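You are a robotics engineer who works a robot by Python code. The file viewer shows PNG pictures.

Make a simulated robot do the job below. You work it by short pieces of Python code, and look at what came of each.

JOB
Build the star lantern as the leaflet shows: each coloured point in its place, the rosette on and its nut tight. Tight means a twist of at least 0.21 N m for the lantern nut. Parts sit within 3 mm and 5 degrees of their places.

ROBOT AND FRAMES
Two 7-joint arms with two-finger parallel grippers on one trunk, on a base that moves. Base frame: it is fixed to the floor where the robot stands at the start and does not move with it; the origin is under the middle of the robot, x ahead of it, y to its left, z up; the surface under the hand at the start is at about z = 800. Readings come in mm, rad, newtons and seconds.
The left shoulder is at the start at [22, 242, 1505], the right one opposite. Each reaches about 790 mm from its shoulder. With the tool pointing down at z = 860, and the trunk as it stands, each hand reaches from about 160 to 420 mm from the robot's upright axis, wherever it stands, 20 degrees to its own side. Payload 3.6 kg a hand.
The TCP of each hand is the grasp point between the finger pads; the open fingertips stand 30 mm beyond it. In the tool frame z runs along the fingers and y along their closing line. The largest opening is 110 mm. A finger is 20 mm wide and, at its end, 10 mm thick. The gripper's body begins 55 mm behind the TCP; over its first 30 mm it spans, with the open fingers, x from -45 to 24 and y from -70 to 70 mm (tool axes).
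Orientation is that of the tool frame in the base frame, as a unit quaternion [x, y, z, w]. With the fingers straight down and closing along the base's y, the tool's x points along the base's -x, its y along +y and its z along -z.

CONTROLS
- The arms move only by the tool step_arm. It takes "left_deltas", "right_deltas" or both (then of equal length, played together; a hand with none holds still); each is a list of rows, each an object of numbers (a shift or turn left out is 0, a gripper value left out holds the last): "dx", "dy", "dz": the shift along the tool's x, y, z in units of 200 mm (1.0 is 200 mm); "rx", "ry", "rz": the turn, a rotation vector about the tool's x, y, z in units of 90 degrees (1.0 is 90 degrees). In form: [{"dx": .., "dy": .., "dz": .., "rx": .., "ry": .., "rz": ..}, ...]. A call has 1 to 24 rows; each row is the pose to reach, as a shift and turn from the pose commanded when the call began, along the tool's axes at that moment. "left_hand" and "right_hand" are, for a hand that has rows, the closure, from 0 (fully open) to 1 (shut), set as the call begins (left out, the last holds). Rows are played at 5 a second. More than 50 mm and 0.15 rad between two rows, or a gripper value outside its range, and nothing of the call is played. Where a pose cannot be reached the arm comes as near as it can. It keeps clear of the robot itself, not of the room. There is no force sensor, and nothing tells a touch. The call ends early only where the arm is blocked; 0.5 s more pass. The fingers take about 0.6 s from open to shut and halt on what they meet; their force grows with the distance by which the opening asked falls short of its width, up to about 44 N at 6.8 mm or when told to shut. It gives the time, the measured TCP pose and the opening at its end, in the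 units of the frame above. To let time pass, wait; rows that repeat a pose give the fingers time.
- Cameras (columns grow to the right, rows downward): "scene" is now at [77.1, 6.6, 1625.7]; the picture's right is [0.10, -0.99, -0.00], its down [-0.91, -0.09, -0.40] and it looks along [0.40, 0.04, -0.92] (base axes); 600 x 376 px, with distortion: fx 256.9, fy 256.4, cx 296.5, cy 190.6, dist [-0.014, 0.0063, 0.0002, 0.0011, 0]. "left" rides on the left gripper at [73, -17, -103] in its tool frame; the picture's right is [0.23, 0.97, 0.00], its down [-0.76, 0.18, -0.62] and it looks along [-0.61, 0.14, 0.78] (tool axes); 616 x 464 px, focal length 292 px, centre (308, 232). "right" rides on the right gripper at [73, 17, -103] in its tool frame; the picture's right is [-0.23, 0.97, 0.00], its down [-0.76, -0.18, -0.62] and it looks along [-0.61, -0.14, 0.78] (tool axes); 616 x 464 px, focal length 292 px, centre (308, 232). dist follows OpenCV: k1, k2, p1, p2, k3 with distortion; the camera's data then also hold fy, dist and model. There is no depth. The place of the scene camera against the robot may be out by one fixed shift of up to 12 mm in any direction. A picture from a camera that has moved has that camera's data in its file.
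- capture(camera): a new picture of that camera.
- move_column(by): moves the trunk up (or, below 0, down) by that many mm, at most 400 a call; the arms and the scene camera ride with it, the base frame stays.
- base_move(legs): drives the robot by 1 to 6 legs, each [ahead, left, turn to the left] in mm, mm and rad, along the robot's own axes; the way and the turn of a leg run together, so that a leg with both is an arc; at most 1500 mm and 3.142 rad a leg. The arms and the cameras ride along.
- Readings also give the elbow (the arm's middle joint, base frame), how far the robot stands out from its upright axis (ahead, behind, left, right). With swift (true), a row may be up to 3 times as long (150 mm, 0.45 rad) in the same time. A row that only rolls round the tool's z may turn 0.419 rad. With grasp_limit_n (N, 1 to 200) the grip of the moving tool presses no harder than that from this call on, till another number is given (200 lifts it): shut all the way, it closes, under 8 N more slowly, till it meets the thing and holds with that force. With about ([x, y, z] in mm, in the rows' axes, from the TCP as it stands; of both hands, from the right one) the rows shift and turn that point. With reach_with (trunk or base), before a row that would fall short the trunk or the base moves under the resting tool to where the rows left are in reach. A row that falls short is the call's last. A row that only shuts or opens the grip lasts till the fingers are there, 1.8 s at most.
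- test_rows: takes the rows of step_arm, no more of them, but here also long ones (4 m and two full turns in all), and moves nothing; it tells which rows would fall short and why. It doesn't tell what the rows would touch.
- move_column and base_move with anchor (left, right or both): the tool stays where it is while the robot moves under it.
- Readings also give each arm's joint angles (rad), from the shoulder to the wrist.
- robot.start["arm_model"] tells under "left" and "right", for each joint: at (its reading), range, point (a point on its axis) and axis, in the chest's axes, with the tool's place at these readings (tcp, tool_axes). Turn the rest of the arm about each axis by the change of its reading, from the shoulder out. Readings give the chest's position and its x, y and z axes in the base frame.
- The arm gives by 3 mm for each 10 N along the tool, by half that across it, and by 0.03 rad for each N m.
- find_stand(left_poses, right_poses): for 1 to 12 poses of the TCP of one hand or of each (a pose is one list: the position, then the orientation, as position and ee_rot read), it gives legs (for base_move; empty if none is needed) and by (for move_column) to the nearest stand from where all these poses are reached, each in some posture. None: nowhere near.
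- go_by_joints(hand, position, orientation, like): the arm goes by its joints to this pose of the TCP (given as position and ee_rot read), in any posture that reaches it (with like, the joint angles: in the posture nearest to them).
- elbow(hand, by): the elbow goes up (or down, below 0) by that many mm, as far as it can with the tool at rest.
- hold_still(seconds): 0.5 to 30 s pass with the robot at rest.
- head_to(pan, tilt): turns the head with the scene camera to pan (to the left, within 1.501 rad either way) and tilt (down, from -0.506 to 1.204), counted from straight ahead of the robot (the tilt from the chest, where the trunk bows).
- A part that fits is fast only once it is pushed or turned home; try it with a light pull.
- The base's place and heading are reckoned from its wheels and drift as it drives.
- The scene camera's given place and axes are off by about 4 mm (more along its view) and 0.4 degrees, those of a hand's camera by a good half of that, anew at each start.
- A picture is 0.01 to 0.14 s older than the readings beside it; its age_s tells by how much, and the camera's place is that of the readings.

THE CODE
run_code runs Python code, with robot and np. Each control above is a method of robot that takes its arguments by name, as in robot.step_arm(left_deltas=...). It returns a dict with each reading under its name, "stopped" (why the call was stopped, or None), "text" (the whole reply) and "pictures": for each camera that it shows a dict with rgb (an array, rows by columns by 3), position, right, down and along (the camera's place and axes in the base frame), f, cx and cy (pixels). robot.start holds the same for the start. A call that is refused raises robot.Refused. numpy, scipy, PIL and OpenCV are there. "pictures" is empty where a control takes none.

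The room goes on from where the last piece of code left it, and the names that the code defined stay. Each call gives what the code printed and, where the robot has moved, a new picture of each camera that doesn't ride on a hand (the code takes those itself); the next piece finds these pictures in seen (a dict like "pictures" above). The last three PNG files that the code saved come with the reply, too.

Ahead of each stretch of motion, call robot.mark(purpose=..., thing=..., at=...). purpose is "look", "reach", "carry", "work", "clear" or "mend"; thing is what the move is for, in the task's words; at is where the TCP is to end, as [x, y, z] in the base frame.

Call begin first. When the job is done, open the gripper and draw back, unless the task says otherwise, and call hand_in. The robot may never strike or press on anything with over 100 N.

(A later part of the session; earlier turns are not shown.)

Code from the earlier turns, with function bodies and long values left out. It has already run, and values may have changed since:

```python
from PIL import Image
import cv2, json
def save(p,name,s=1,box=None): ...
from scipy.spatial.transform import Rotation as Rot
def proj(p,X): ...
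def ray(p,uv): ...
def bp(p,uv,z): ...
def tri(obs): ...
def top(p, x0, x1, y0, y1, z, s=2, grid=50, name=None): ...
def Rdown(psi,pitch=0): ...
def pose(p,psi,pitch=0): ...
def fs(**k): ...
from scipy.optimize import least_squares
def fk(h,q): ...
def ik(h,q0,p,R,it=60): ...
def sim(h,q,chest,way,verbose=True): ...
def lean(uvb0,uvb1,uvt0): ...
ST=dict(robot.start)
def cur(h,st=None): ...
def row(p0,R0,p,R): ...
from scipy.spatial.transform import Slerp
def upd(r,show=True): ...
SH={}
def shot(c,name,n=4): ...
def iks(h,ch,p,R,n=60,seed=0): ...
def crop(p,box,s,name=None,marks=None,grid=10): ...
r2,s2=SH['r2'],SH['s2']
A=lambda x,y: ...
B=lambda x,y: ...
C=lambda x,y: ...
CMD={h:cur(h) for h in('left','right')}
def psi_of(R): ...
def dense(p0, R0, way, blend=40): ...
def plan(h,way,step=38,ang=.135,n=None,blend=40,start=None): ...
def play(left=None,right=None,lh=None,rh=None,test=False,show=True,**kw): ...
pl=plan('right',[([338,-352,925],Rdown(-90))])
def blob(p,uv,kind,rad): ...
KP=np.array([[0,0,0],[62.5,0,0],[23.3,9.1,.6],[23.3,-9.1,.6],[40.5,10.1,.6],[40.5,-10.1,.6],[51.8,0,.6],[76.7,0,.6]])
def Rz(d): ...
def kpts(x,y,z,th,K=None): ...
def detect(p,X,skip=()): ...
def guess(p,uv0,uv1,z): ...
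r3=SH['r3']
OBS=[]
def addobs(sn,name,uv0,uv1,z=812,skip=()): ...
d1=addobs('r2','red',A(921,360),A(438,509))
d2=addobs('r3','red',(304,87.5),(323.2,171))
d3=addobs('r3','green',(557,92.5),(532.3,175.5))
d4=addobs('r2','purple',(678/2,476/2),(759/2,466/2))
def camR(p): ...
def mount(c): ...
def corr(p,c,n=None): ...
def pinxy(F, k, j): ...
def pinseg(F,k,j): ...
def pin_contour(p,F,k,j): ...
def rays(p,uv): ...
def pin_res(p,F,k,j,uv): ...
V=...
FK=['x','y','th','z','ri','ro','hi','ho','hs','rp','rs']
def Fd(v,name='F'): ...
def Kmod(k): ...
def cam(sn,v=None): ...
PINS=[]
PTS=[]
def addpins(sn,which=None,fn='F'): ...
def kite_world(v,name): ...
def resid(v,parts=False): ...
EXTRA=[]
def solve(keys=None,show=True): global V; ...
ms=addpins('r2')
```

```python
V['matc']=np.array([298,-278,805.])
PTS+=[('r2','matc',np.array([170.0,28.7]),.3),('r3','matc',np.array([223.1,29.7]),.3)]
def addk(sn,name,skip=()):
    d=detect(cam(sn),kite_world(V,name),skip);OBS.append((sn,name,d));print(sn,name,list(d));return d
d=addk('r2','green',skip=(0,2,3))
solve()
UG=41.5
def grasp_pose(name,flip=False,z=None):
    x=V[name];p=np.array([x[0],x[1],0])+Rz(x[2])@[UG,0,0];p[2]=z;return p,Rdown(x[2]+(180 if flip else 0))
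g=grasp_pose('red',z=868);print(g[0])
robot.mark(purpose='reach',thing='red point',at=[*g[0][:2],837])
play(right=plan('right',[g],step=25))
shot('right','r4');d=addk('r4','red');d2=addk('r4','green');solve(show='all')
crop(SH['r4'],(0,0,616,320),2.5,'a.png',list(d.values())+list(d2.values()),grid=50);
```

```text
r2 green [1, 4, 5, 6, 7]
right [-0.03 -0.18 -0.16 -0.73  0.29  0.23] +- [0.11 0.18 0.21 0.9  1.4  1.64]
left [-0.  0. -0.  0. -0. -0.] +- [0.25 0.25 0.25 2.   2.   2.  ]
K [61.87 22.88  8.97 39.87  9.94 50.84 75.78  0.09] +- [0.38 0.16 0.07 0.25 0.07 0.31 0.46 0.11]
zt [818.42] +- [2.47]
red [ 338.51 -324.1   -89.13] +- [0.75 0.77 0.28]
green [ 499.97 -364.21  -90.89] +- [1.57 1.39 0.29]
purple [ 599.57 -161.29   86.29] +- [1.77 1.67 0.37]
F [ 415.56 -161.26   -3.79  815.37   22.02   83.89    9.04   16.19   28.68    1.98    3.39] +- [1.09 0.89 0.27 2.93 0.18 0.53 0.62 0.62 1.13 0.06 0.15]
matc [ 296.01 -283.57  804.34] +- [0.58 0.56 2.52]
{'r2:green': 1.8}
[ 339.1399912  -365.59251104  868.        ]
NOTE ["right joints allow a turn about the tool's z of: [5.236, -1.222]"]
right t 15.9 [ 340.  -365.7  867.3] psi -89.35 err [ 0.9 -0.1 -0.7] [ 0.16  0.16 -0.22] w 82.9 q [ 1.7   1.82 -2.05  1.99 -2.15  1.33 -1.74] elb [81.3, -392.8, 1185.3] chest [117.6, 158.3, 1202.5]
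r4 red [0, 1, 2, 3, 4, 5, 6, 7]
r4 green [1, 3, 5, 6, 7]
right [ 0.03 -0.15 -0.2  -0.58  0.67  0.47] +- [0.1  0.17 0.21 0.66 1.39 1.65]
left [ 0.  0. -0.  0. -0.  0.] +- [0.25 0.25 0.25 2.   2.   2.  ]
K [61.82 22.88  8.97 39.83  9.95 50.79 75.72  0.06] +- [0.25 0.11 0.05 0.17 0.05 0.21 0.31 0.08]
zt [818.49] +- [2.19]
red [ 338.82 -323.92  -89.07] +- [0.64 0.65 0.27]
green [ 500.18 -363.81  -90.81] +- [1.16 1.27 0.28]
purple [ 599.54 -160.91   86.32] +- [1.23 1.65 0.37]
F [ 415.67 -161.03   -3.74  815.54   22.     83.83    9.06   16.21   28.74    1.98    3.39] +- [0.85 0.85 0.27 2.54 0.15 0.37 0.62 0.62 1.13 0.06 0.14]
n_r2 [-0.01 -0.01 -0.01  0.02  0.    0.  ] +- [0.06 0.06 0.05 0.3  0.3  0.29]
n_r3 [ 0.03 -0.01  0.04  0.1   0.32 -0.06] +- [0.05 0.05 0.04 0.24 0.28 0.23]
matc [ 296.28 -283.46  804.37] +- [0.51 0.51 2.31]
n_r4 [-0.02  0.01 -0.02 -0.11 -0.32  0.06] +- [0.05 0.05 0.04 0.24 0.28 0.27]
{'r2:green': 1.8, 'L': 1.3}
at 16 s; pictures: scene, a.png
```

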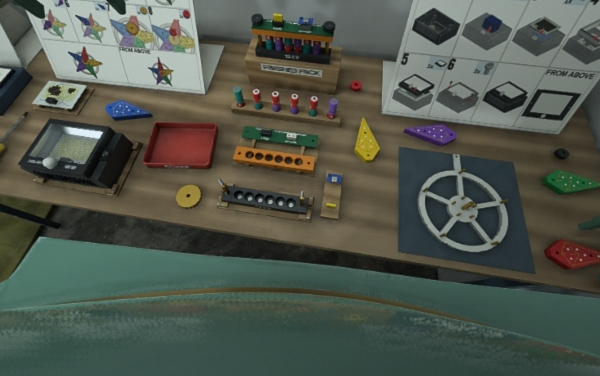

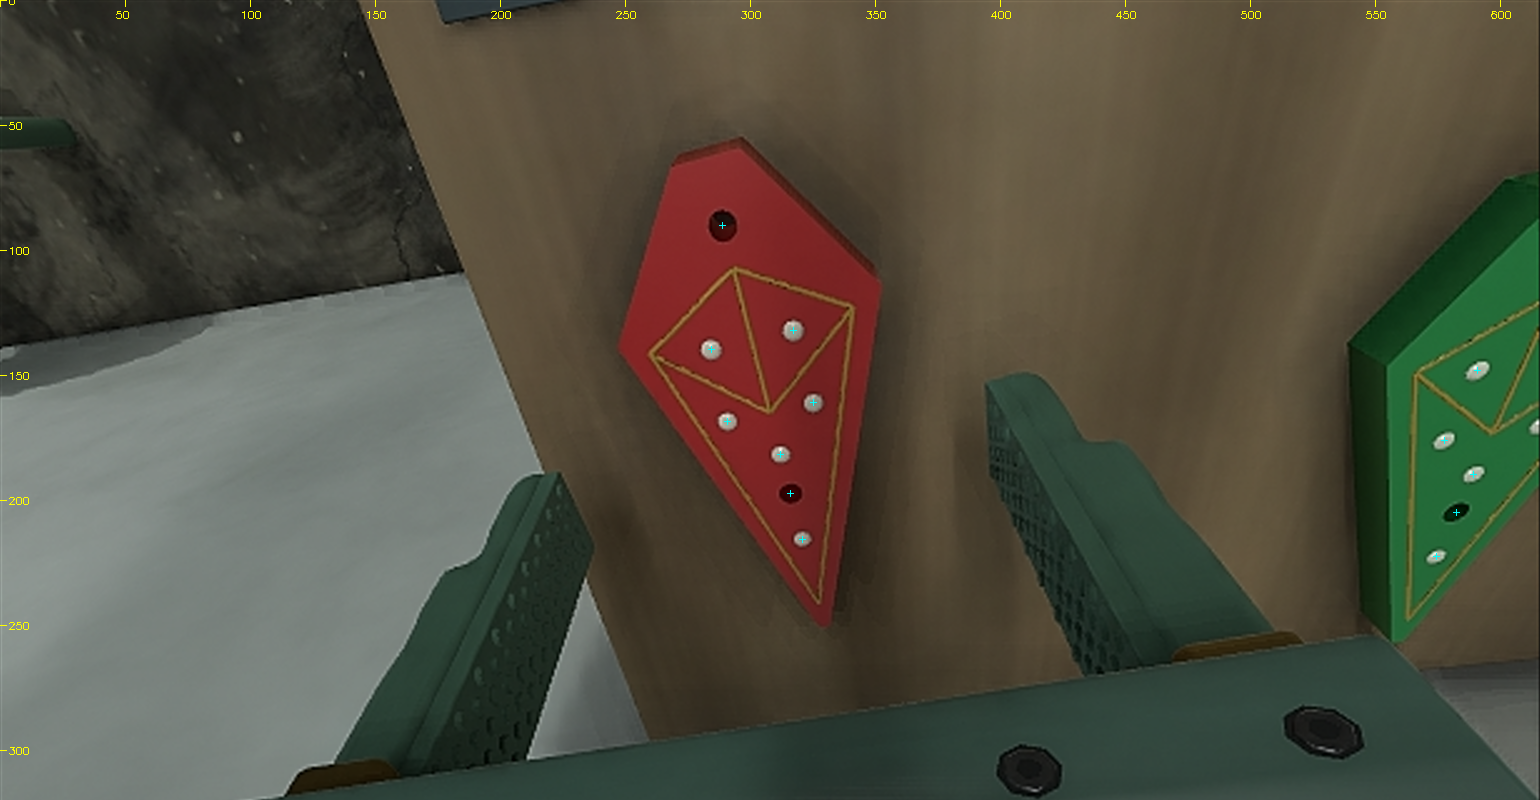

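```python
MNT={c:mount(c)[:2] for c in('right','left')}
def tool_of(sn,v=None):
    v=v or V;p=SH[sn];Rm,t=MNT[p['cam']];R=camR(p)@Rm.T;pos=p['position']-R@t
    n=v.get('n_'+sn)
    if n is not None: R=Rot.from_rotvec(np.radians(n[:3])).as_matrix()@R;pos=pos+n[3:]
    return pos,R
def toolcam(c,v=None):
    v=v or V;Rm,t=MNT[c];return corr(dict(position=t,right=Rm[:,0],down=Rm[:,1],along=Rm[:,2],f=291.6,cx=308.,cy=232.),v[c])
tc=toolcam('right');w=82.9
pr=[proj(tc,[x,y,30]) for y in(w/2,-w/2) for x in(10,-10)];print(np.round(pr,1))
a=crop(SH['r4'],(380,135,430,200),12,None,pr);b=crop(SH['r4'],(195,170,245,235),12,None,pr);Image.fromarray(np.hstack([a,b])).save('a.png')
c4=cam('r4');zt=V['zt'][0]
def loc(name,X): x=V[name];return Rz(x[2]).T@(X-[x[0],x[1],zt])
for uv in[(669,167),(741,148),(881,284),(618,348),(831,625),(822,626)]: print(loc('red',bp(c4,np.array(uv)/2.5,zt)).round(1))
c3=cam('r3');T=bp(c3,(260+1224/5,50+392/5),zt);print(loc('green',T))
for h in(12,13,14,15):print(h,(proj(c3,T-[0,0,h])-[260,50])*5)
for sn in('r2','r3','r4'):print(tool_of(sn)[0].round(2),SH[sn]['tcp'])
```

```text
[[391.  148.1]
 [393.  184.4]
 [227.6 182.8]
 [241.7 213.8]]
[-11.8  -6.9   0. ]
[-11.7   6.8   0. ]
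[17.8 28.3  0. ]
[ 18.2 -28.1   0. ]
[106.7   2.    0. ]
[106.5  -0.6   0. ]
[ 18.34305584 -28.14222572   0.        ]
12 [1181.83652517  363.79175885]
13 [1178.48750587  361.55119532]
14 [1175.16253719  359.32672216]
15 [1171.86136098  357.11816665]
[ 378.82 -155.84 1063.6 ] [ 379.5 -155.  1063.6]
[ 337.04 -353.53  923.76] [ 337.  -352.7  924.3]
[ 340.68 -365.36  867.63] [ 340.  -365.7  867.3]
at 16 s; pictures: a.png
```

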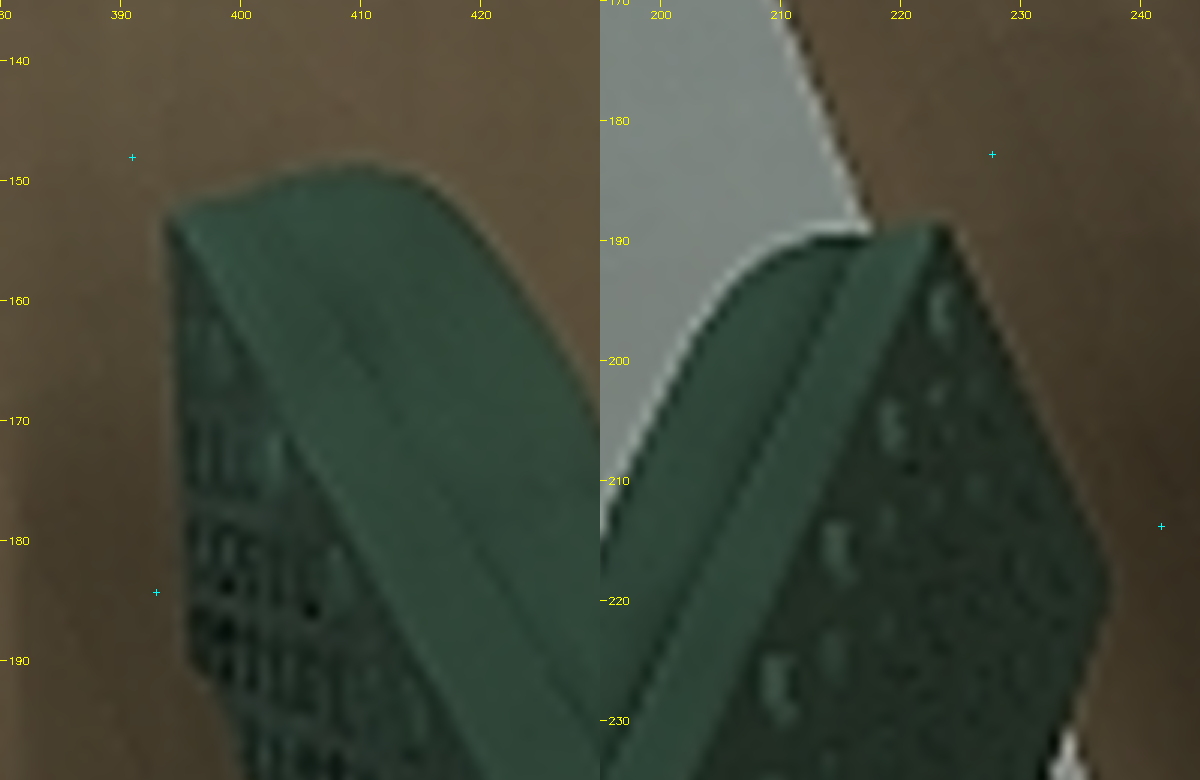

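```python
a=crop(SH['r2'],(410,130,460,195),12);b=crop(SH['r2'],(175,180,225,245),12);Image.fromarray(np.hstack([a,b])).save('a.png')
ob=np.array([[393.7,153.2],[395.6,189.5],[223.7,188.6],[237.7,218.6]])
def f(x): return np.array([proj(tc,[x[0]+sx*x[3],x[1]+sy*(w/2+x[4]),x[2]]) for sy in(1,-1) for sx in(1,-1)])-ob
s=least_squares(lambda x:np.r_[f(x).ravel(),x[4]*10],[0,0,30,10,0]);print(s.x,f(s.x))
print([proj(tc,[s.x[0]+sx*s.x[3],s.x[1]+sy*(109.9/2),s.x[2]]) for sy in(1,-1) for sx in(1,-1)])
```

```text
[ 1.01420369 -0.26688059 23.06885793  9.56320117  0.00000001] [[-0.04202741 -0.12732225]
 [-0.10152472 -0.61376438]
 [-0.07528257  0.18887801]
 [ 0.24074575  0.61055576]]
[array([424.29316051, 146.63762771]), array([423.66359165, 183.46544156]), array([198.56251993, 194.05329799]), array([214.53898017, 223.71457237])]
at 16 s; pictures: a.png
```

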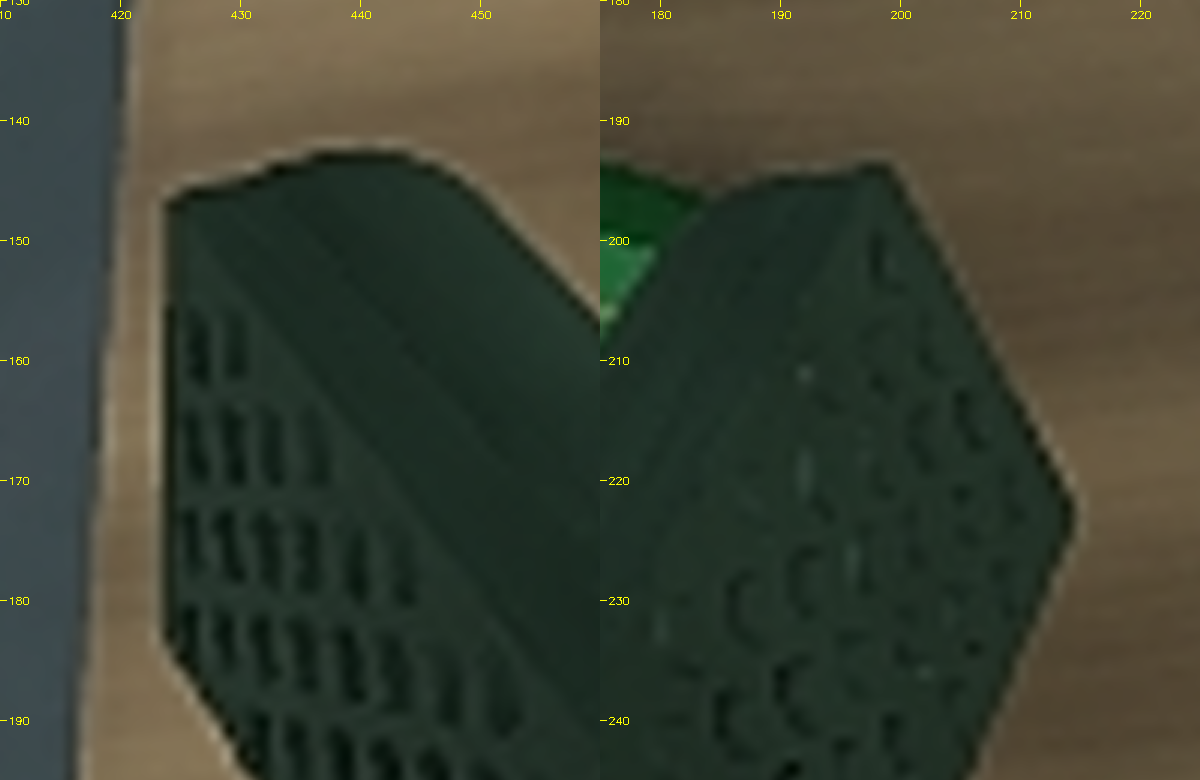

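```python
g=grasp_pose('red',z=832.5);print(g[0])
robot.mark(purpose='reach',thing='red point',at=list(g[0]))
play(right=plan('right',[g],step=14),rh=0.4)
shot('right','r5')
play(right=[g],rh=1,grasp_limit_n=30)
shot('right','r6')
d=addk('r5','red');solve()
V['red6']=V['red'].copy();d6=detect(cam('r6'),kite_world(V,'red'));print({i:(d6[i]-d[i]).round(2) for i in d if i in d6});del V['red6']
crop(SH['r6'],(100,0,516,320),3.5,'a.png',list(d6.values()),grid=50);
```

```text
[ 339.48867717 -365.41392179  832.5       ]
NOTE ["right joints allow a turn about the tool's z of: [4.712, -1.396]"]
right t 17.2 [ 338.4 -366.5  831.9] psi -89.35 err [-1.1 -1.1 -0.6] [ 0.16  0.16 -0.28] w 65.9 q [ 1.66  1.75 -2.15  1.92 -2.12  1.16 -1.66] elb [100.0, -395.5, 1187.2] chest [117.4, 158.3, 1202.5]
NOTE ["right joints allow a turn about the tool's z of: [4.712, -1.396]"]
right t 18.3 [ 338.9 -365.6  832.3] psi -89.35 err [-0.6 -0.2 -0.2] [ 0.16  0.16 -0.28] w 46.9 q [ 1.66  1.75 -2.15  1.93 -2.12  1.16 -1.66] elb [100.0, -395.5, 1187.2] chest [117.4, 158.4, 1202.5]
r5 red [0, 1, 2, 3, 4, 5, 6, 7]
right [ 0.01 -0.15 -0.24 -0.22  0.71  0.49] +- [0.09 0.17 0.22 0.58 1.39 1.65]
left [-0.  0. -0.  0. -0. -0.] +- [0.25 0.25 0.25 2.   2.   2.  ]
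K [62.01 22.94  8.99 39.94  9.98 50.94 75.97  0.07] +- [0.21 0.09 0.04 0.14 0.04 0.18 0.26 0.08]
zt [817.69] +- [2.12]
red [ 339.28 -324.3   -89.03] +- [0.61 0.62 0.28]
green [ 501.21 -364.2   -90.77] +- [1.03 1.27 0.28]
purple [ 600.55 -160.58   86.4 ] +- [1.07 1.69 0.38]
F [ 416.21 -160.86   -3.69  814.63   22.07   84.08    9.08   16.25   28.8     1.99    3.4 ] +- [0.78 0.86 0.28 2.43 0.14 0.32 0.62 0.62 1.13 0.06 0.15]
matc [ 296.58 -283.72  803.62] +- [0.49 0.5  2.26]
{'r2:green': 1.8, 'L': 1.2}
{0: array([-2.25,  3.23]), 1: array([-1.58,  1.52]), 2: array([-2.32,  2.45]), 3: array([-1.91,  2.5 ]), 4: array([-2.1 ,  2.07]), 5: array([-1.68,  1.92]), 6: array([-1.8 ,  1.74]), 7: array([-1.7 ,  1.34])}
at 18 s; pictures: scene, a.png
```

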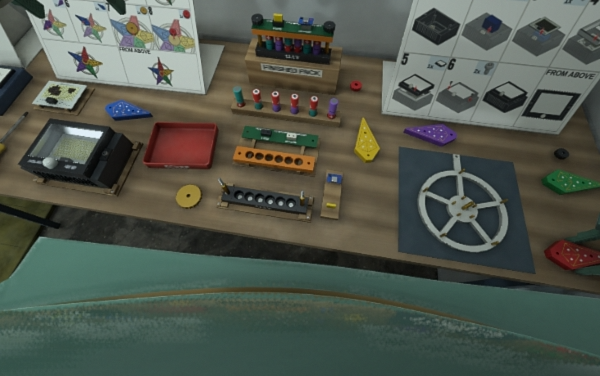

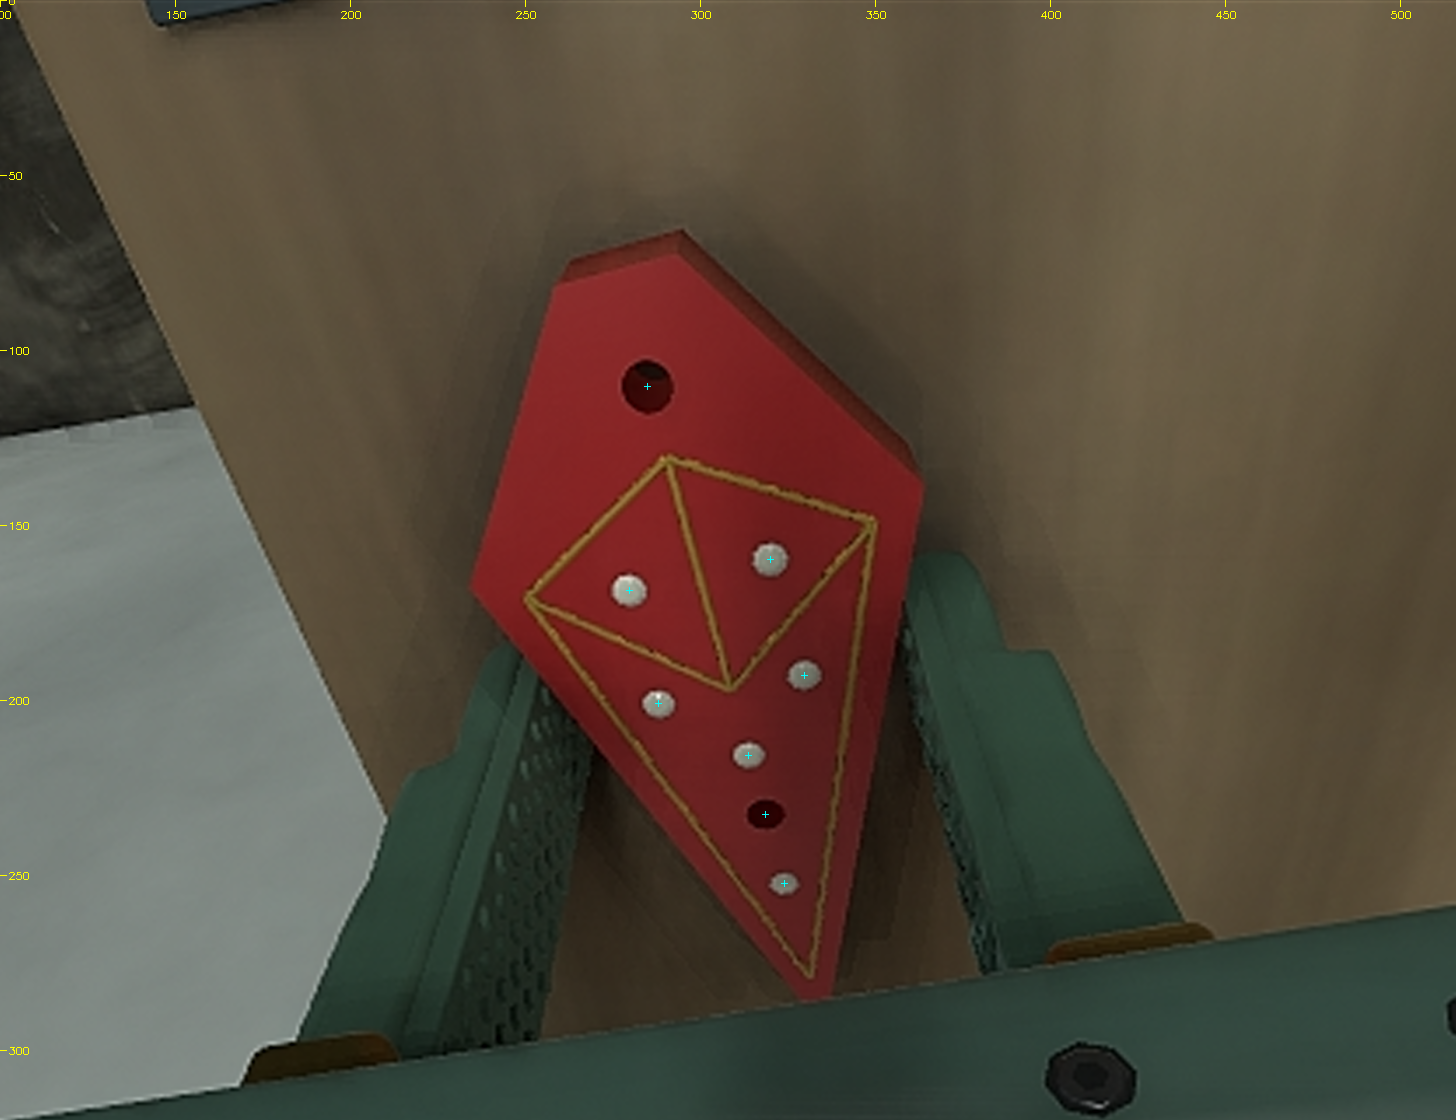

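```python
def slot(k,z,flip=False,fn='F'):
    F=Fd(V,fn);th=F['th']-72*k;p=np.array([F['x'],F['y'],z])+Rz(th)@[F['ri']+UG,0,0];return p,Rdown(th+(180 if flip else 0))
h=slot(0,878);print(h[0])
p0,R0=CMD['right']
pl=plan('right',[(p0+[0,0,62],R0),(h[0]+[0,0,22],h[1]),h],blend=35);print(len(pl),play(right=pl,test=True))
robot.mark(purpose='carry',thing='red point',at=list(slot(0,842)[0]))
play(right=pl)
shot('right','r7');ms=addpins('r7');crop(SH['r7'],(0,0,616,320),3,'a.png',ms,grid=50);
```

```text
[ 479.64218145 -164.95097559  878.        ]
15 every row is in reach
NOTE ["right joints allow a turn about the tool's z of: [6.109, -0.524]"]
right t 21.8 [ 478.2 -165.9  878.3] psi -4.01 err [-1.4 -0.9  0.3] [-0.22  0.35 -0.33] w 0.0 q [ 1.68  1.12 -1.98  1.98 -2.17  1.4  -2.57] elb [289.9, -352.1, 1182.8] chest [116.4, 157.9, 1203.0]
r7 pins [(0, 0), (1, 0), (1, 1), (4, 0), (4, 1), (0, 2)]
at 22 s; pictures: scene, a.png
```

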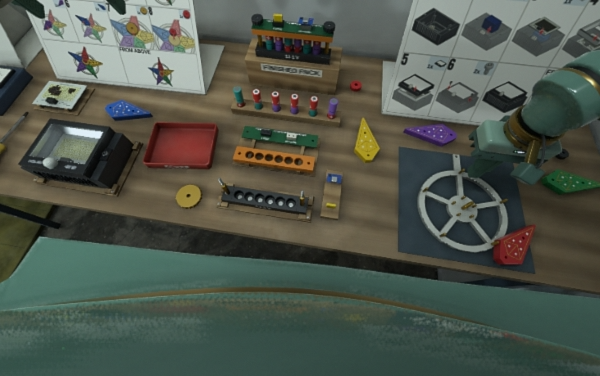

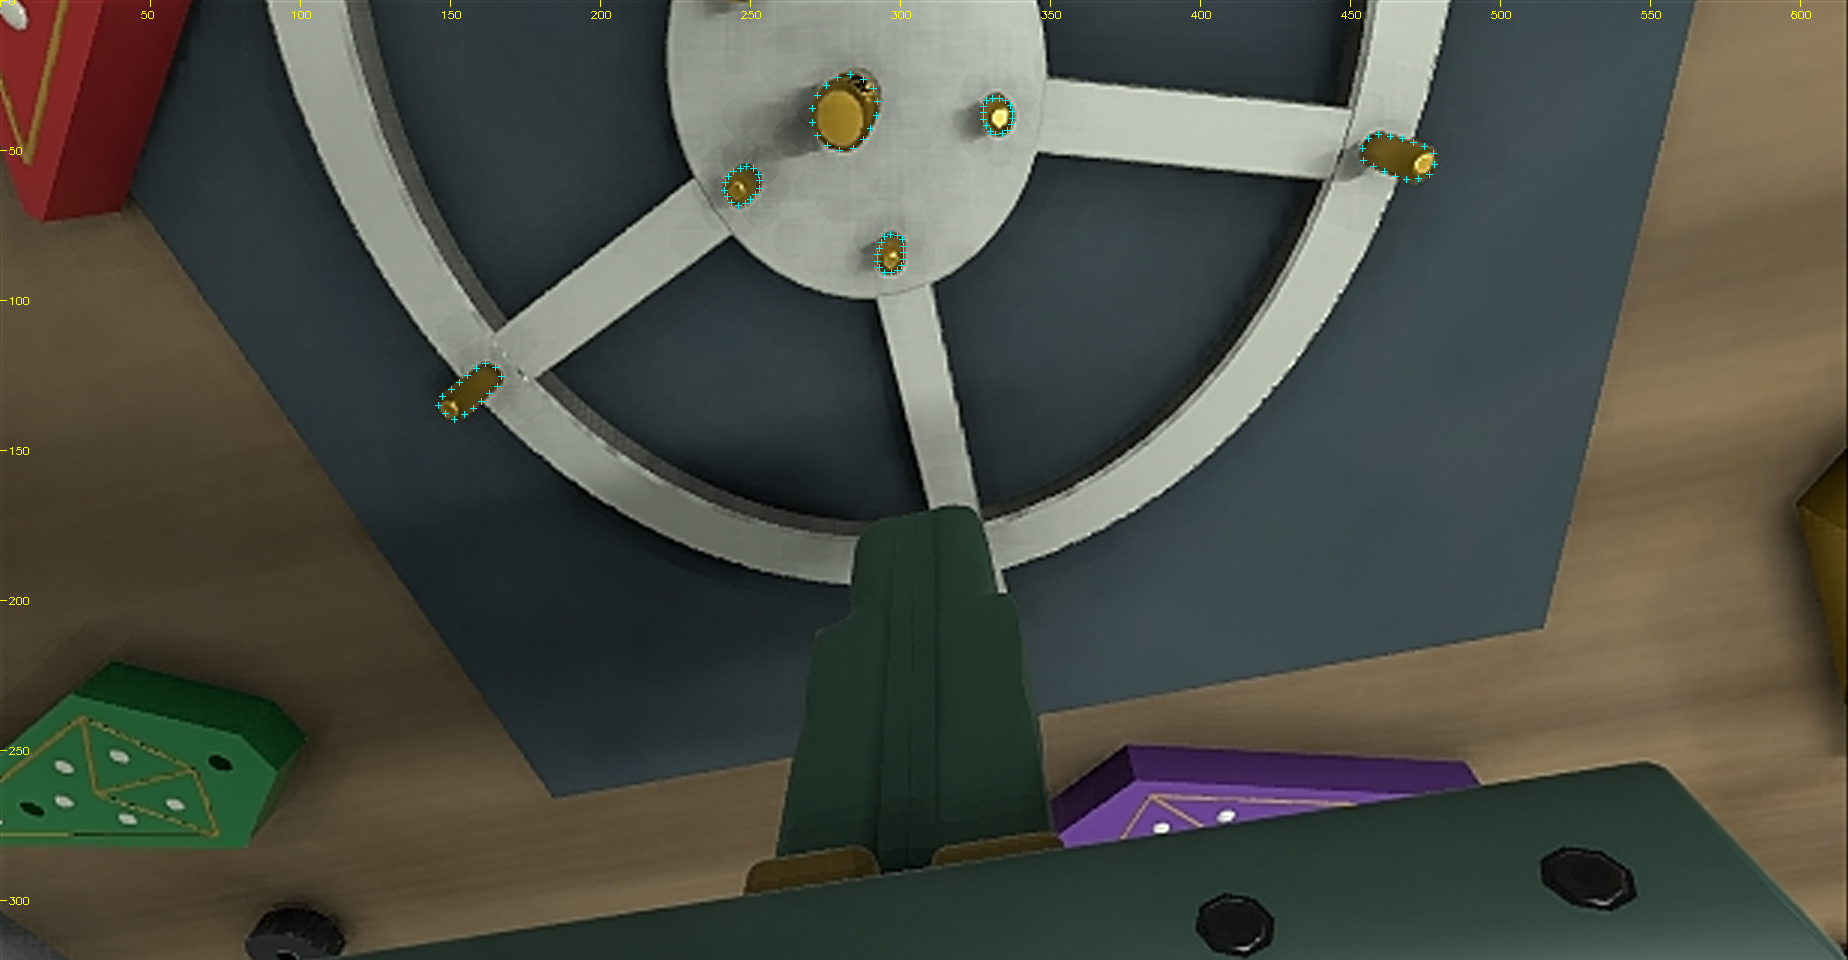

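```python
s7=shot('scene','s7');crop(s7,(400,160,560,280),9,'b.png')
dif=np.abs(s7['rgb'].astype(int)-SH['s2']['rgb']).sum(2);
addk('r7','green',skip=(7,));
V['F7']=V['F'][:3].copy();PINS=[(o[0],'F7' if o[0]=='r7' else o[1],*o[2:]) for o in PINS]
solve(show='all')
crop(SH['r7'],(0,0,100,100),8,'a.png');
```

```text
r7 green [0, 1, 2, 3, 4, 5, 6]
right [ 0.04  0.02 -0.52 -0.22  0.28  0.21] +- [0.08 0.16 0.21 0.48 1.32 1.61]
left [ 0. -0.  0.  0. -0. -0.] +- [0.25 0.25 0.25 2.   2.   2.  ]
K [62.1  22.97  9.   39.99  9.99 51.   76.04  0.11] +- [0.15 0.07 0.03 0.1  0.04 0.13 0.19 0.07]
zt [817.29] +- [2.06]
red [ 339.46 -323.85  -88.69] +- [0.58 0.47 0.27]
green [ 501.7  -362.75  -90.43] +- [0.88 1.09 0.27]
purple [ 599.78 -158.59   86.73] +- [0.84 1.51 0.38]
F [ 415.78 -159.94   -3.38  812.88   22.15   84.26    9.68   17.53   29.91    2.13    3.58] +- [0.53 0.7  0.27 2.1  0.08 0.21 0.43 0.34 0.81 0.03 0.07]
n_r2 [ 0.02  0.01  0.01 -0.04  0.21  0.04] +- [0.05 0.05 0.04 0.28 0.31 0.29]
n_r3 [ 0.02 -0.02  0.05  0.25  0.25 -0.19] +- [0.05 0.05 0.04 0.24 0.24 0.23]
matc [ 296.5  -283.46  803.46] +- [0.46 0.38 2.21]
n_r4 [-0.01  0.01 -0.01  0.1  -0.44 -0.27] +- [0.05 0.05 0.04 0.22 0.24 0.22]
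n_r5 [ 0.    0.03 -0.02 -0.41  0.13  0.2 ] +- [0.06 0.06 0.05 0.24 0.23 0.25]
F7 [ 415.25 -159.7    -3.34] +- [0.48 0.62 0.27]
n_r7 [-0.02 -0.02 -0.01  0.04 -0.22  0.21] +- [0.05 0.06 0.05 0.28 0.31 0.27]
{'r2:green': 1.9, 'r2:pin21': 1.3, 'r7:pin02': 1.7}
at 22 s; pictures: b.png, a.png
```

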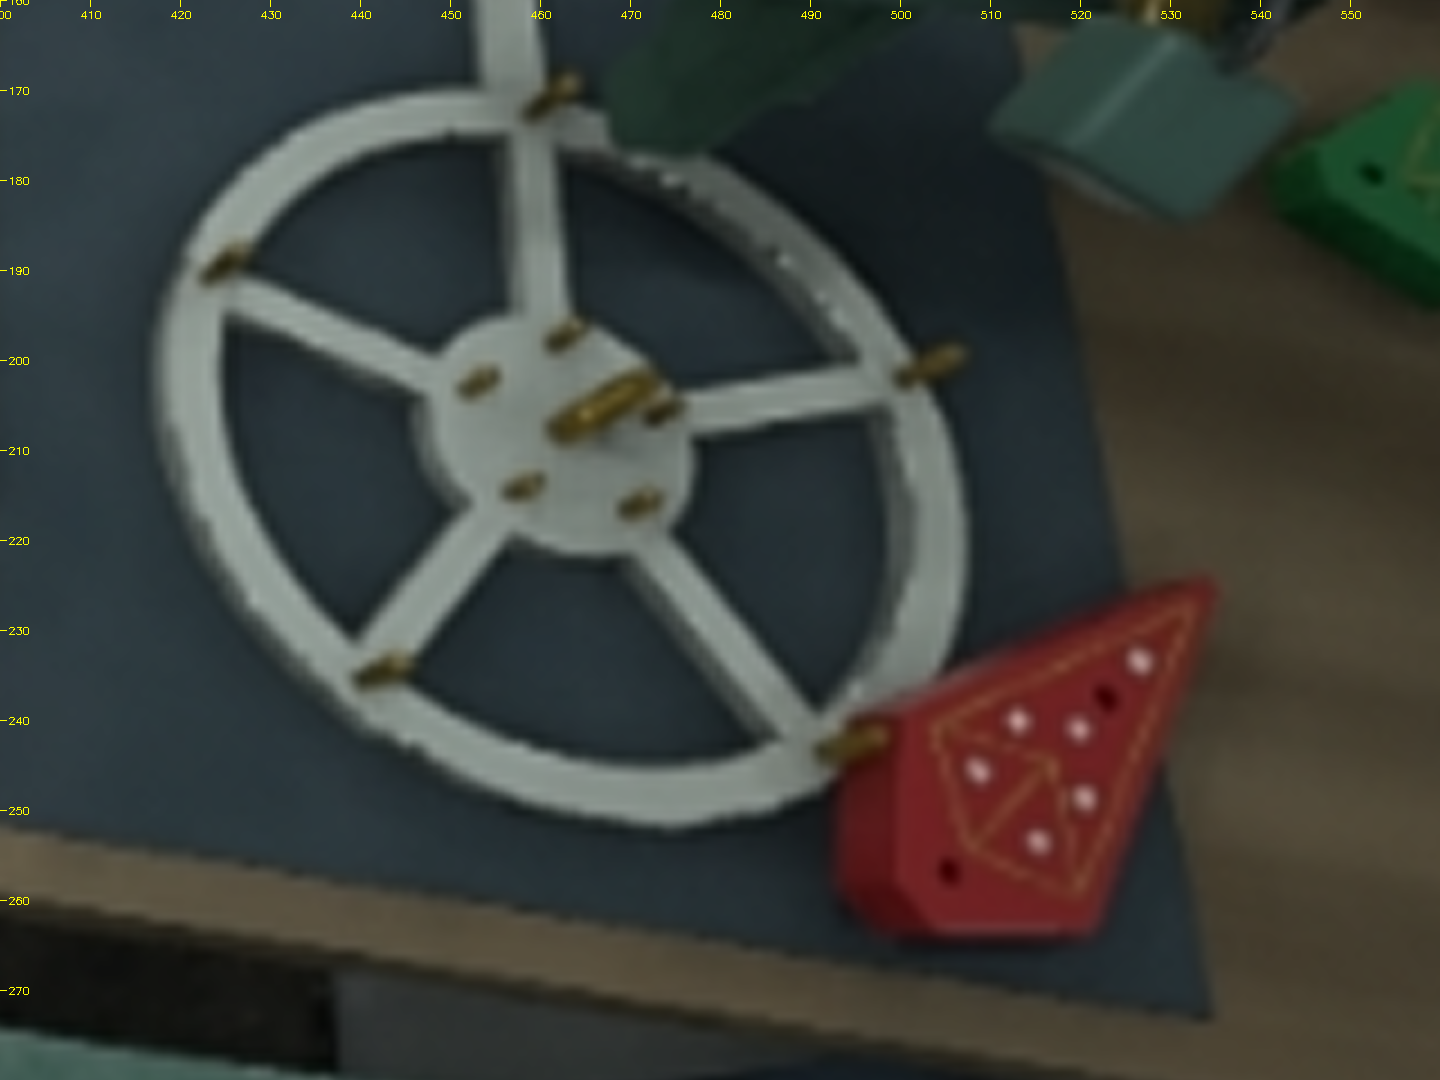

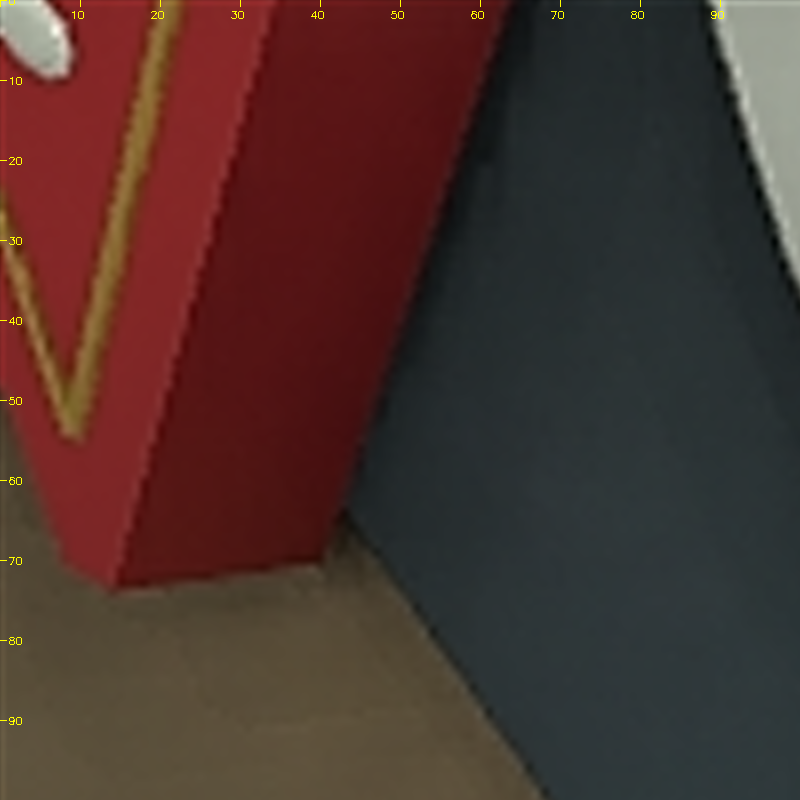

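```python
D=lambda x,y:np.array([400+x/9,160+y/9])
F=Fd(V,'F7')
kn=[(pinseg(F,2,1),D(851,745)),(pinseg(F,3,1),D(383,671)),(pinseg(F,4,1),D(227,263)),(pinseg(F,0,1),D(552,96)),(pinseg(F,1,1),D(931,367)),(pinseg(F,0,2),D(604,407)),(pinseg(F,2,0),D(640,505))]
Xs=[(a+b)/2 for (a,b),u in kn];Us=[u for _,u in kn]
c0=corr(s7,np.zeros(6))
for nm,u0,u1 in[('green',None,None),('purple',None,None)]:
    X=kite_world(V,nm)
    off={'green':D(1372,173),'purple':np.array([451,134.5])}[nm]-proj(c0,X[0])
    for i in range(8):
        b=blob(s7,proj(c0,X[i])+off,'hole' if i<2 else 'dot',1.3)
        if b is not None: Xs.append(X[i]);Us.append(b[0])
Xs.append(V['matc']);Us.append(D(1214,1021))
s=least_squares(lambda c:np.r_[((proj(corr(s7,c),np.array(Xs))-Us)/.3).ravel(),c/[.5,.5,.5,8,8,8]],np.zeros(6),loss='soft_l1');SC=s.x;print(SC,len(Xs),np.abs(s.fun).mean())
cs=corr(s7,SC)
uv=np.array([D(949,871),D(1105,698),D(978,771),D(1038,841),D(1018,720),D(1085,798),D(1079,729),D(1140,660)])
def kw(x): return Kmod(V['K'])@(Rz(x[2])@Rot.from_euler('xy',x[4:6],degrees=True).as_matrix()).T+[x[0],x[1],x[3]]
s=least_squares(lambda x:np.r_[(proj(cs,kw(x))-uv).ravel()/.15,(x[3]-822)/3,x[4]/10,x[5]/5],[330,-240,-35,822,0,0]);print(s.x,np.abs(s.fun).mean());RED2=s.x
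OUT=np.array([[-11.8,-6.9,0],[18,-28.3,0],[106.7,-1.3,0],[106.7,1.3,0],[18,28.3,0],[-11.8,6.9,0]])
print((OUT@(Rz(RED2[2])@Rot.from_euler('xy',RED2[4:6],degrees=True).as_matrix()).T+[RED2[0],RED2[1],RED2[3]]).round(1));print(pinxy(F,2,1),bp(cam('r7'),(14.5,73.5),819))
```

```text
[ 0.3095473  -0.26584051 -0.46977382 -2.49709047  9.92357655  0.47929773] 24 0.35823289501602007
[ 318.53777829 -219.03390781  -46.50539468  822.69090628   10.65482621    2.90322727] 0.38688792653546805
[[ 305.5 -215.1  822. ]
 [ 310.6 -251.   816.6]
 [ 390.9 -297.2  817. ]
 [ 392.8 -295.5  817.5]
 [ 351.3 -213.1  827. ]
 [ 315.4 -205.9  824.6]]
[ 344.31279865 -205.17051349] [ 392.26523018 -294.10995901  819.        ]
at 22 s; pictures: none, as the robot has not moved
```

```python
BETA=np.degrees(np.arctan2(27.0,88.7))
def kite_frame(x):
    if len(x)==3: return np.array([x[0],x[1],V['zt'][0]]),Rz(x[2])
    return np.array([x[0],x[1],x[3]]),Rz(x[2])@Rot.from_euler('xy',x[4:6],degrees=True).as_matrix()
def grip_in_kite(side=1,flip=False,overlap=10.5,shift=1.5):
    b=np.radians(BETA);n=np.array([np.sin(b),side*np.cos(b),0]);t=np.array([np.cos(b),-side*np.sin(b),0])
    p=np.array([18,-side*28.3,23.1-overlap])+n*28.3*np.cos(b)+t*shift
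    R=Rdown(-side*BETA+(180 if flip else 0))
    return p-R@[1.0,-.27,0],R
def grasp(x,back=0,**k):
    o,Rk=kite_frame(x);p,R=grip_in_kite(**k);R=Rk@R;return o+Rk@p-R[:,2]*back,R
h=grasp(RED2,back=42);print(h[0],psi_of(h[1]))
p0,R0=CMD['right']
pl=plan('right',[(h[0]+[25,10,22],h[1]),h],blend=25);print(len(pl),play(right=pl,test=True))
robot.mark(purpose='mend',thing='red point',at=list(grasp(RED2)[0]))
play(right=pl,rh=0.33)
shot('right','r8');V['red8']=RED2.copy();d=addk('r8','red8');ms=addpins('r8',fn='F7');crop(SH['r8'],(0,0,616,320),3,'a.png',ms+list(d.values()),grid=50);
```

```text
[ 330.51147065 -250.41817531  874.31467647] -63.225164937805594
10 every row is in reach
NOTE ["right joints allow a turn about the tool's z of: [5.061, -1.222]"]
right t 24.3 [ 329.4 -251.   876.1] psi -63.21 err [-1.1 -0.6  1.8] [0.19 0.33 0.04] w 74.0 q [ 1.52  1.82 -1.98  2.3  -2.14  1.11 -1.84] elb [81.8, -392.2, 1200.4] chest [116.7, 158.0, 1203.0]
r8 red8 [0, 1, 2, 3, 4, 5, 6, 7]
r8 pins [(0, 0), (1, 0), (1, 1), (2, 0), (0, 2)]
at 24 s; pictures: scene, a.png
```

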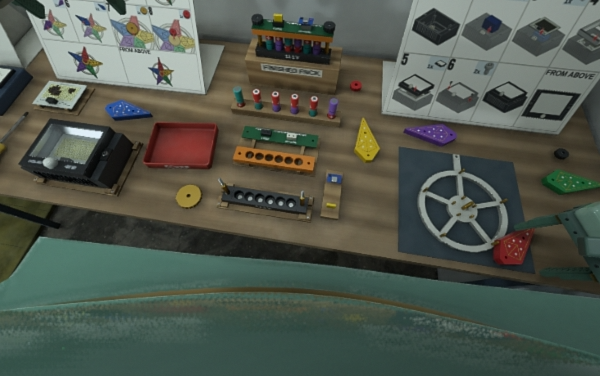

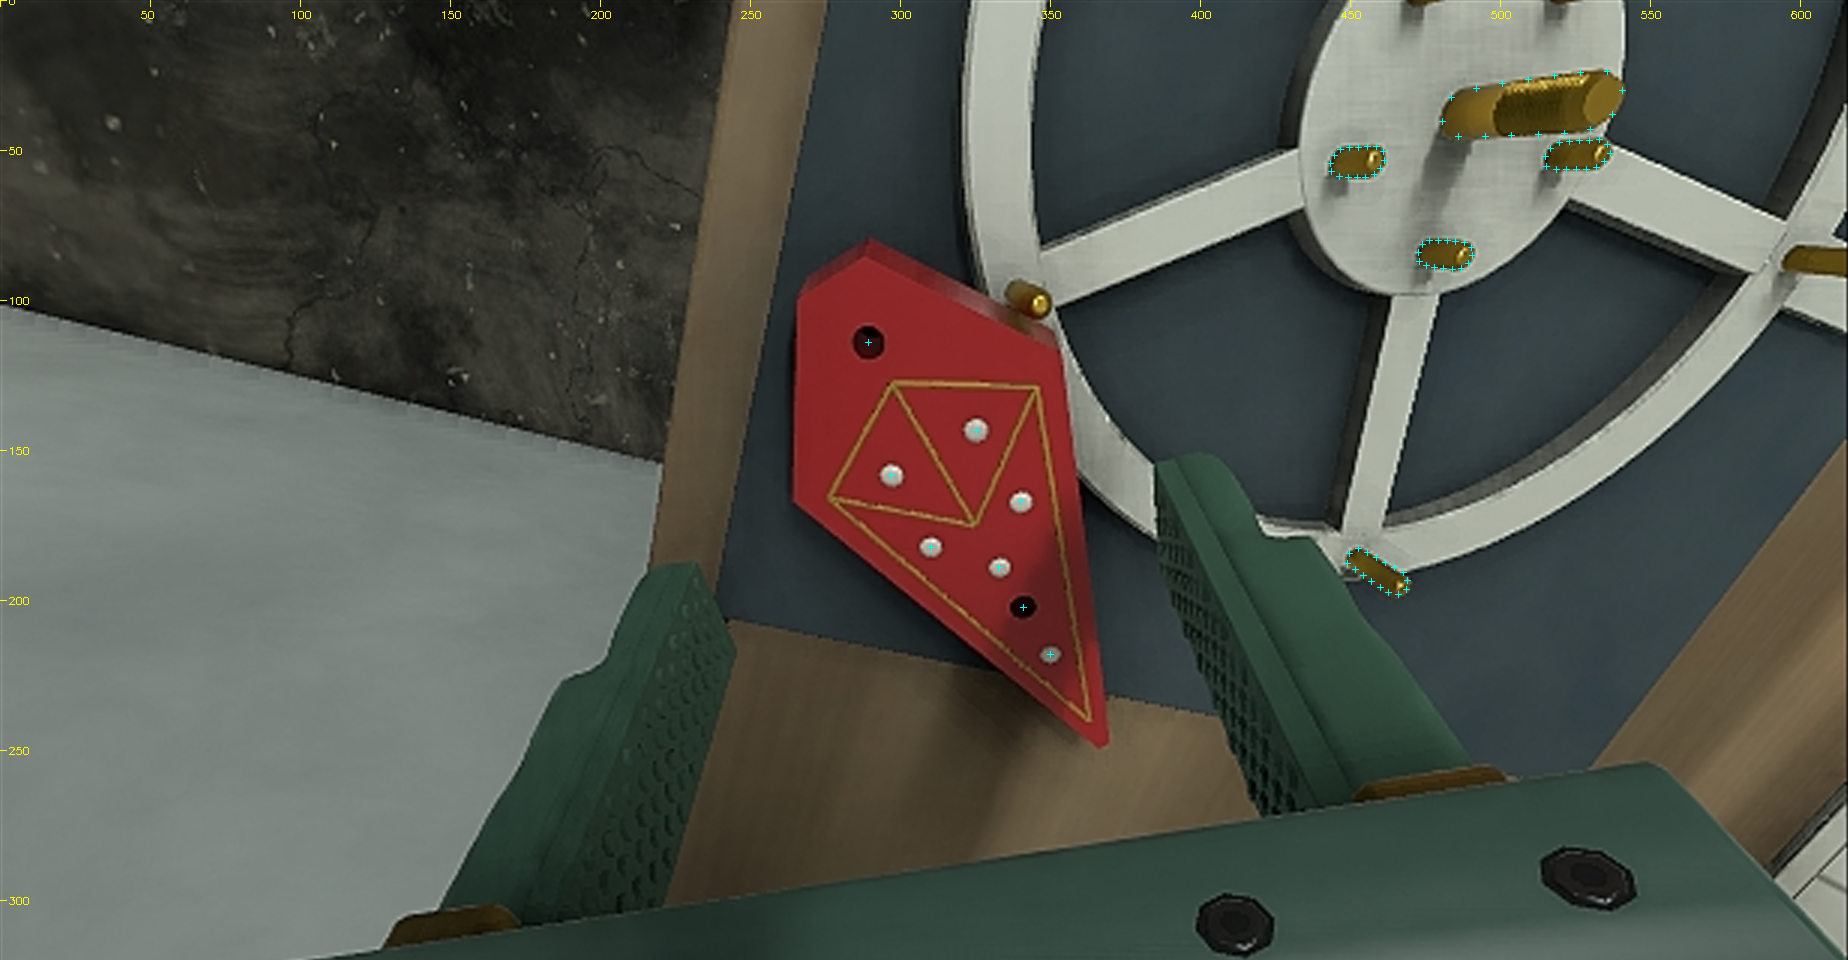

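```python
PINS=[o for o in PINS if o[3]!=2 or o[0]=='r2']
solve()
x=V['red8'];o,Rk=kite_frame(x);print((OUT@Rk.T+o).round(1))
g=grasp(x);print(g[0],psi_of(g[1]))
for sy in(1,-1):
    for sx in(1,-1): print((g[0]+g[1]@[1+10*sx,sy*33,23.1]).round(1))
```

```text
right [ 0.05  0.05 -0.51 -0.54  0.3   0.05] +- [0.08 0.13 0.16 0.4  1.04 1.48]
left [ 0. -0.  0. -0. -0. -0.] +- [0.25 0.25 0.25 2.   2.   2.  ]
K [62.01 22.93  8.99 39.93  9.99 50.92 75.94  0.11] +- [0.13 0.06 0.03 0.09 0.03 0.12 0.17 0.07]
zt [817.63] +- [1.82]
red [ 339.32 -323.67  -88.67] +- [0.49 0.42 0.21]
green [ 501.42 -362.51  -90.42] +- [0.73 0.87 0.21]
purple [ 599.41 -158.51   86.72] +- [0.74 1.16 0.33]
F [ 415.46 -159.9    -3.38  813.11   22.07   84.09   10.78   17.79   30.04    2.12    3.35] +- [0.47 0.56 0.21 1.79 0.07 0.18 0.22 0.25 1.09 0.02 0.15]
matc [ 296.42 -283.34  803.8 ] +- [0.42 0.38 1.99]
F7 [ 415.07 -159.86   -3.34] +- [0.43 0.53 0.2 ]
red8 [ 317.71 -217.82  -46.61  825.24   10.57    3.1 ] +- [0.38 0.4  0.21 1.96 0.65 0.44]
{'r2:green': 1.9, 'r2:pin21': 1.3}
[[ 304.6 -213.9  824.6]
 [ 309.6 -249.8  819.1]
 [ 390.  -296.1  819.2]
 [ 391.8 -294.4  819.7]
 [ 350.5 -212.   829.4]
 [ 314.6 -204.6  827.1]]
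[ 333.86842736 -242.38144242  835.55005067] -63.343011316431365
[ 360.6 -214.7  819.3]
[ 369.5 -232.5  817.2]
[ 301.8 -242.9  808.8]
[ 310.8 -260.7  806.7]
at 24 s; pictures: none, as the robot has not moved
```

```python
def inhand(sn,x0,show=True):
    p=SH[sn];tc=toolcam(p['cam']);tc['rgb']=p['rgb'];K=Kmod(V['K'])
    t0,R0=x0;d={}
    for it in range(2):
        d=detect(tc,K@R0.T+t0);ii=list(d)
        if len(ii)<4: print('too few',ii);return None
        uv=np.array([d[i] for i in ii])
        s=least_squares(lambda x:(proj(tc,K[ii]@(Rot.from_rotvec(x[:3]).as_matrix()@R0).T+t0+x[3:])-uv).ravel()/.15,np.zeros(6),loss='soft_l1')
        R0=Rot.from_rotvec(s.x[:3]).as_matrix()@R0;t0=t0+s.x[3:]
    if show: print(sn,'n',len(ii),'hole0',t0.round(2),'hole1',(t0+R0@K[1]).round(2),'normal',np.degrees(R0[:2,2]).round(2),'yaw %.2f'%np.degrees(np.arctan2(R0[1,0],-R0[0,0])),'rms %.2f'%(.15*np.sqrt((s.fun**2).mean())))
    p['kite']=d;return t0,R0
def nominal(**k):
    p,R=grip_in_kite(**k);return -R.T@p,R.T
robot.mark(purpose='mend',thing='red point',at=list(g[0]))
play(right=plan('right',[g],step=14),rh=0.38)
shot('right','r9');H=inhand('r9',nominal());print(nominal()[0])
play(right=[g],rh=1,grasp_limit_n=30)
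shot('right','r10');H=inhand('r10',H)
robot.mark(purpose='carry',thing='red point',at=list(slot(0,840)[0]))
play(right=plan('right',[(g[0]+[0,-2,22],g[1])],step=14))
shot('right','r11');H=inhand('r11',H)
crop(SH['r11'],(100,0,516,320),3,'a.png',list(SH['r11'].get('kite',{}).values()),grid=50);
```

```text
NOTE ["right joints allow a turn about the tool's z of: [4.712, -1.222]"]
right t 25.5 [ 332.8 -243.6  839.1] psi -63.29 err [-1.1 -1.2  3.5] [-0.29  0.38  0.1 ] w 67.9 q [ 1.47  1.71 -2.06  2.24 -2.21  0.98 -1.7 ] elb [111.0, -396.4, 1192.5] chest [116.3, 158.3, 1203.1]
r9 n 8 hole0 [27.73 -3.69 15.78] hole1 [-31.66  14.16  15.8 ] normal [-0.2  -0.62] yaw 16.73 rms 0.06
[27.960983   -5.51168159 12.6       ]
NOTE ["right joints allow a turn about the tool's z of: [4.712, -1.222]"]
right t 27.4 [ 330.5 -241.4  838.5] psi -63.58 err [-3.4  1.   2.9] [-0.02  0.38 -0.2 ] w 53.4 q [ 1.47  1.71 -2.06  2.24 -2.2   0.97 -1.69] elb [114.4, -395.4, 1193.6] chest [116.3, 158.3, 1203.0]
r10 n 8 hole0 [26.71 -5.25 15.45] hole1 [-32.7   12.52  14.49] normal [ 0.83 -0.3 ] yaw 16.65 rms 0.06
NOTE ["right joints allow a turn about the tool's z of: [4.887, -1.222]"]
right t 28.5 [ 332.7 -245.6  857.2] psi -63.45 err [-1.2 -1.2 -0.4] [ 0.31  0.03 -0.11] w 53.4 q [ 1.48  1.76 -2.    2.27 -2.16  1.03 -1.76] elb [97.8, -393.7, 1195.0] chest [116.7, 158.0, 1203.0]
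r11 n 8 hole0 [26.7  -5.25 15.46] hole1 [-32.71  12.52  14.52] normal [ 0.83 -0.28] yaw 16.65 rms 0.06
at 28 s; pictures: scene, a.png
```

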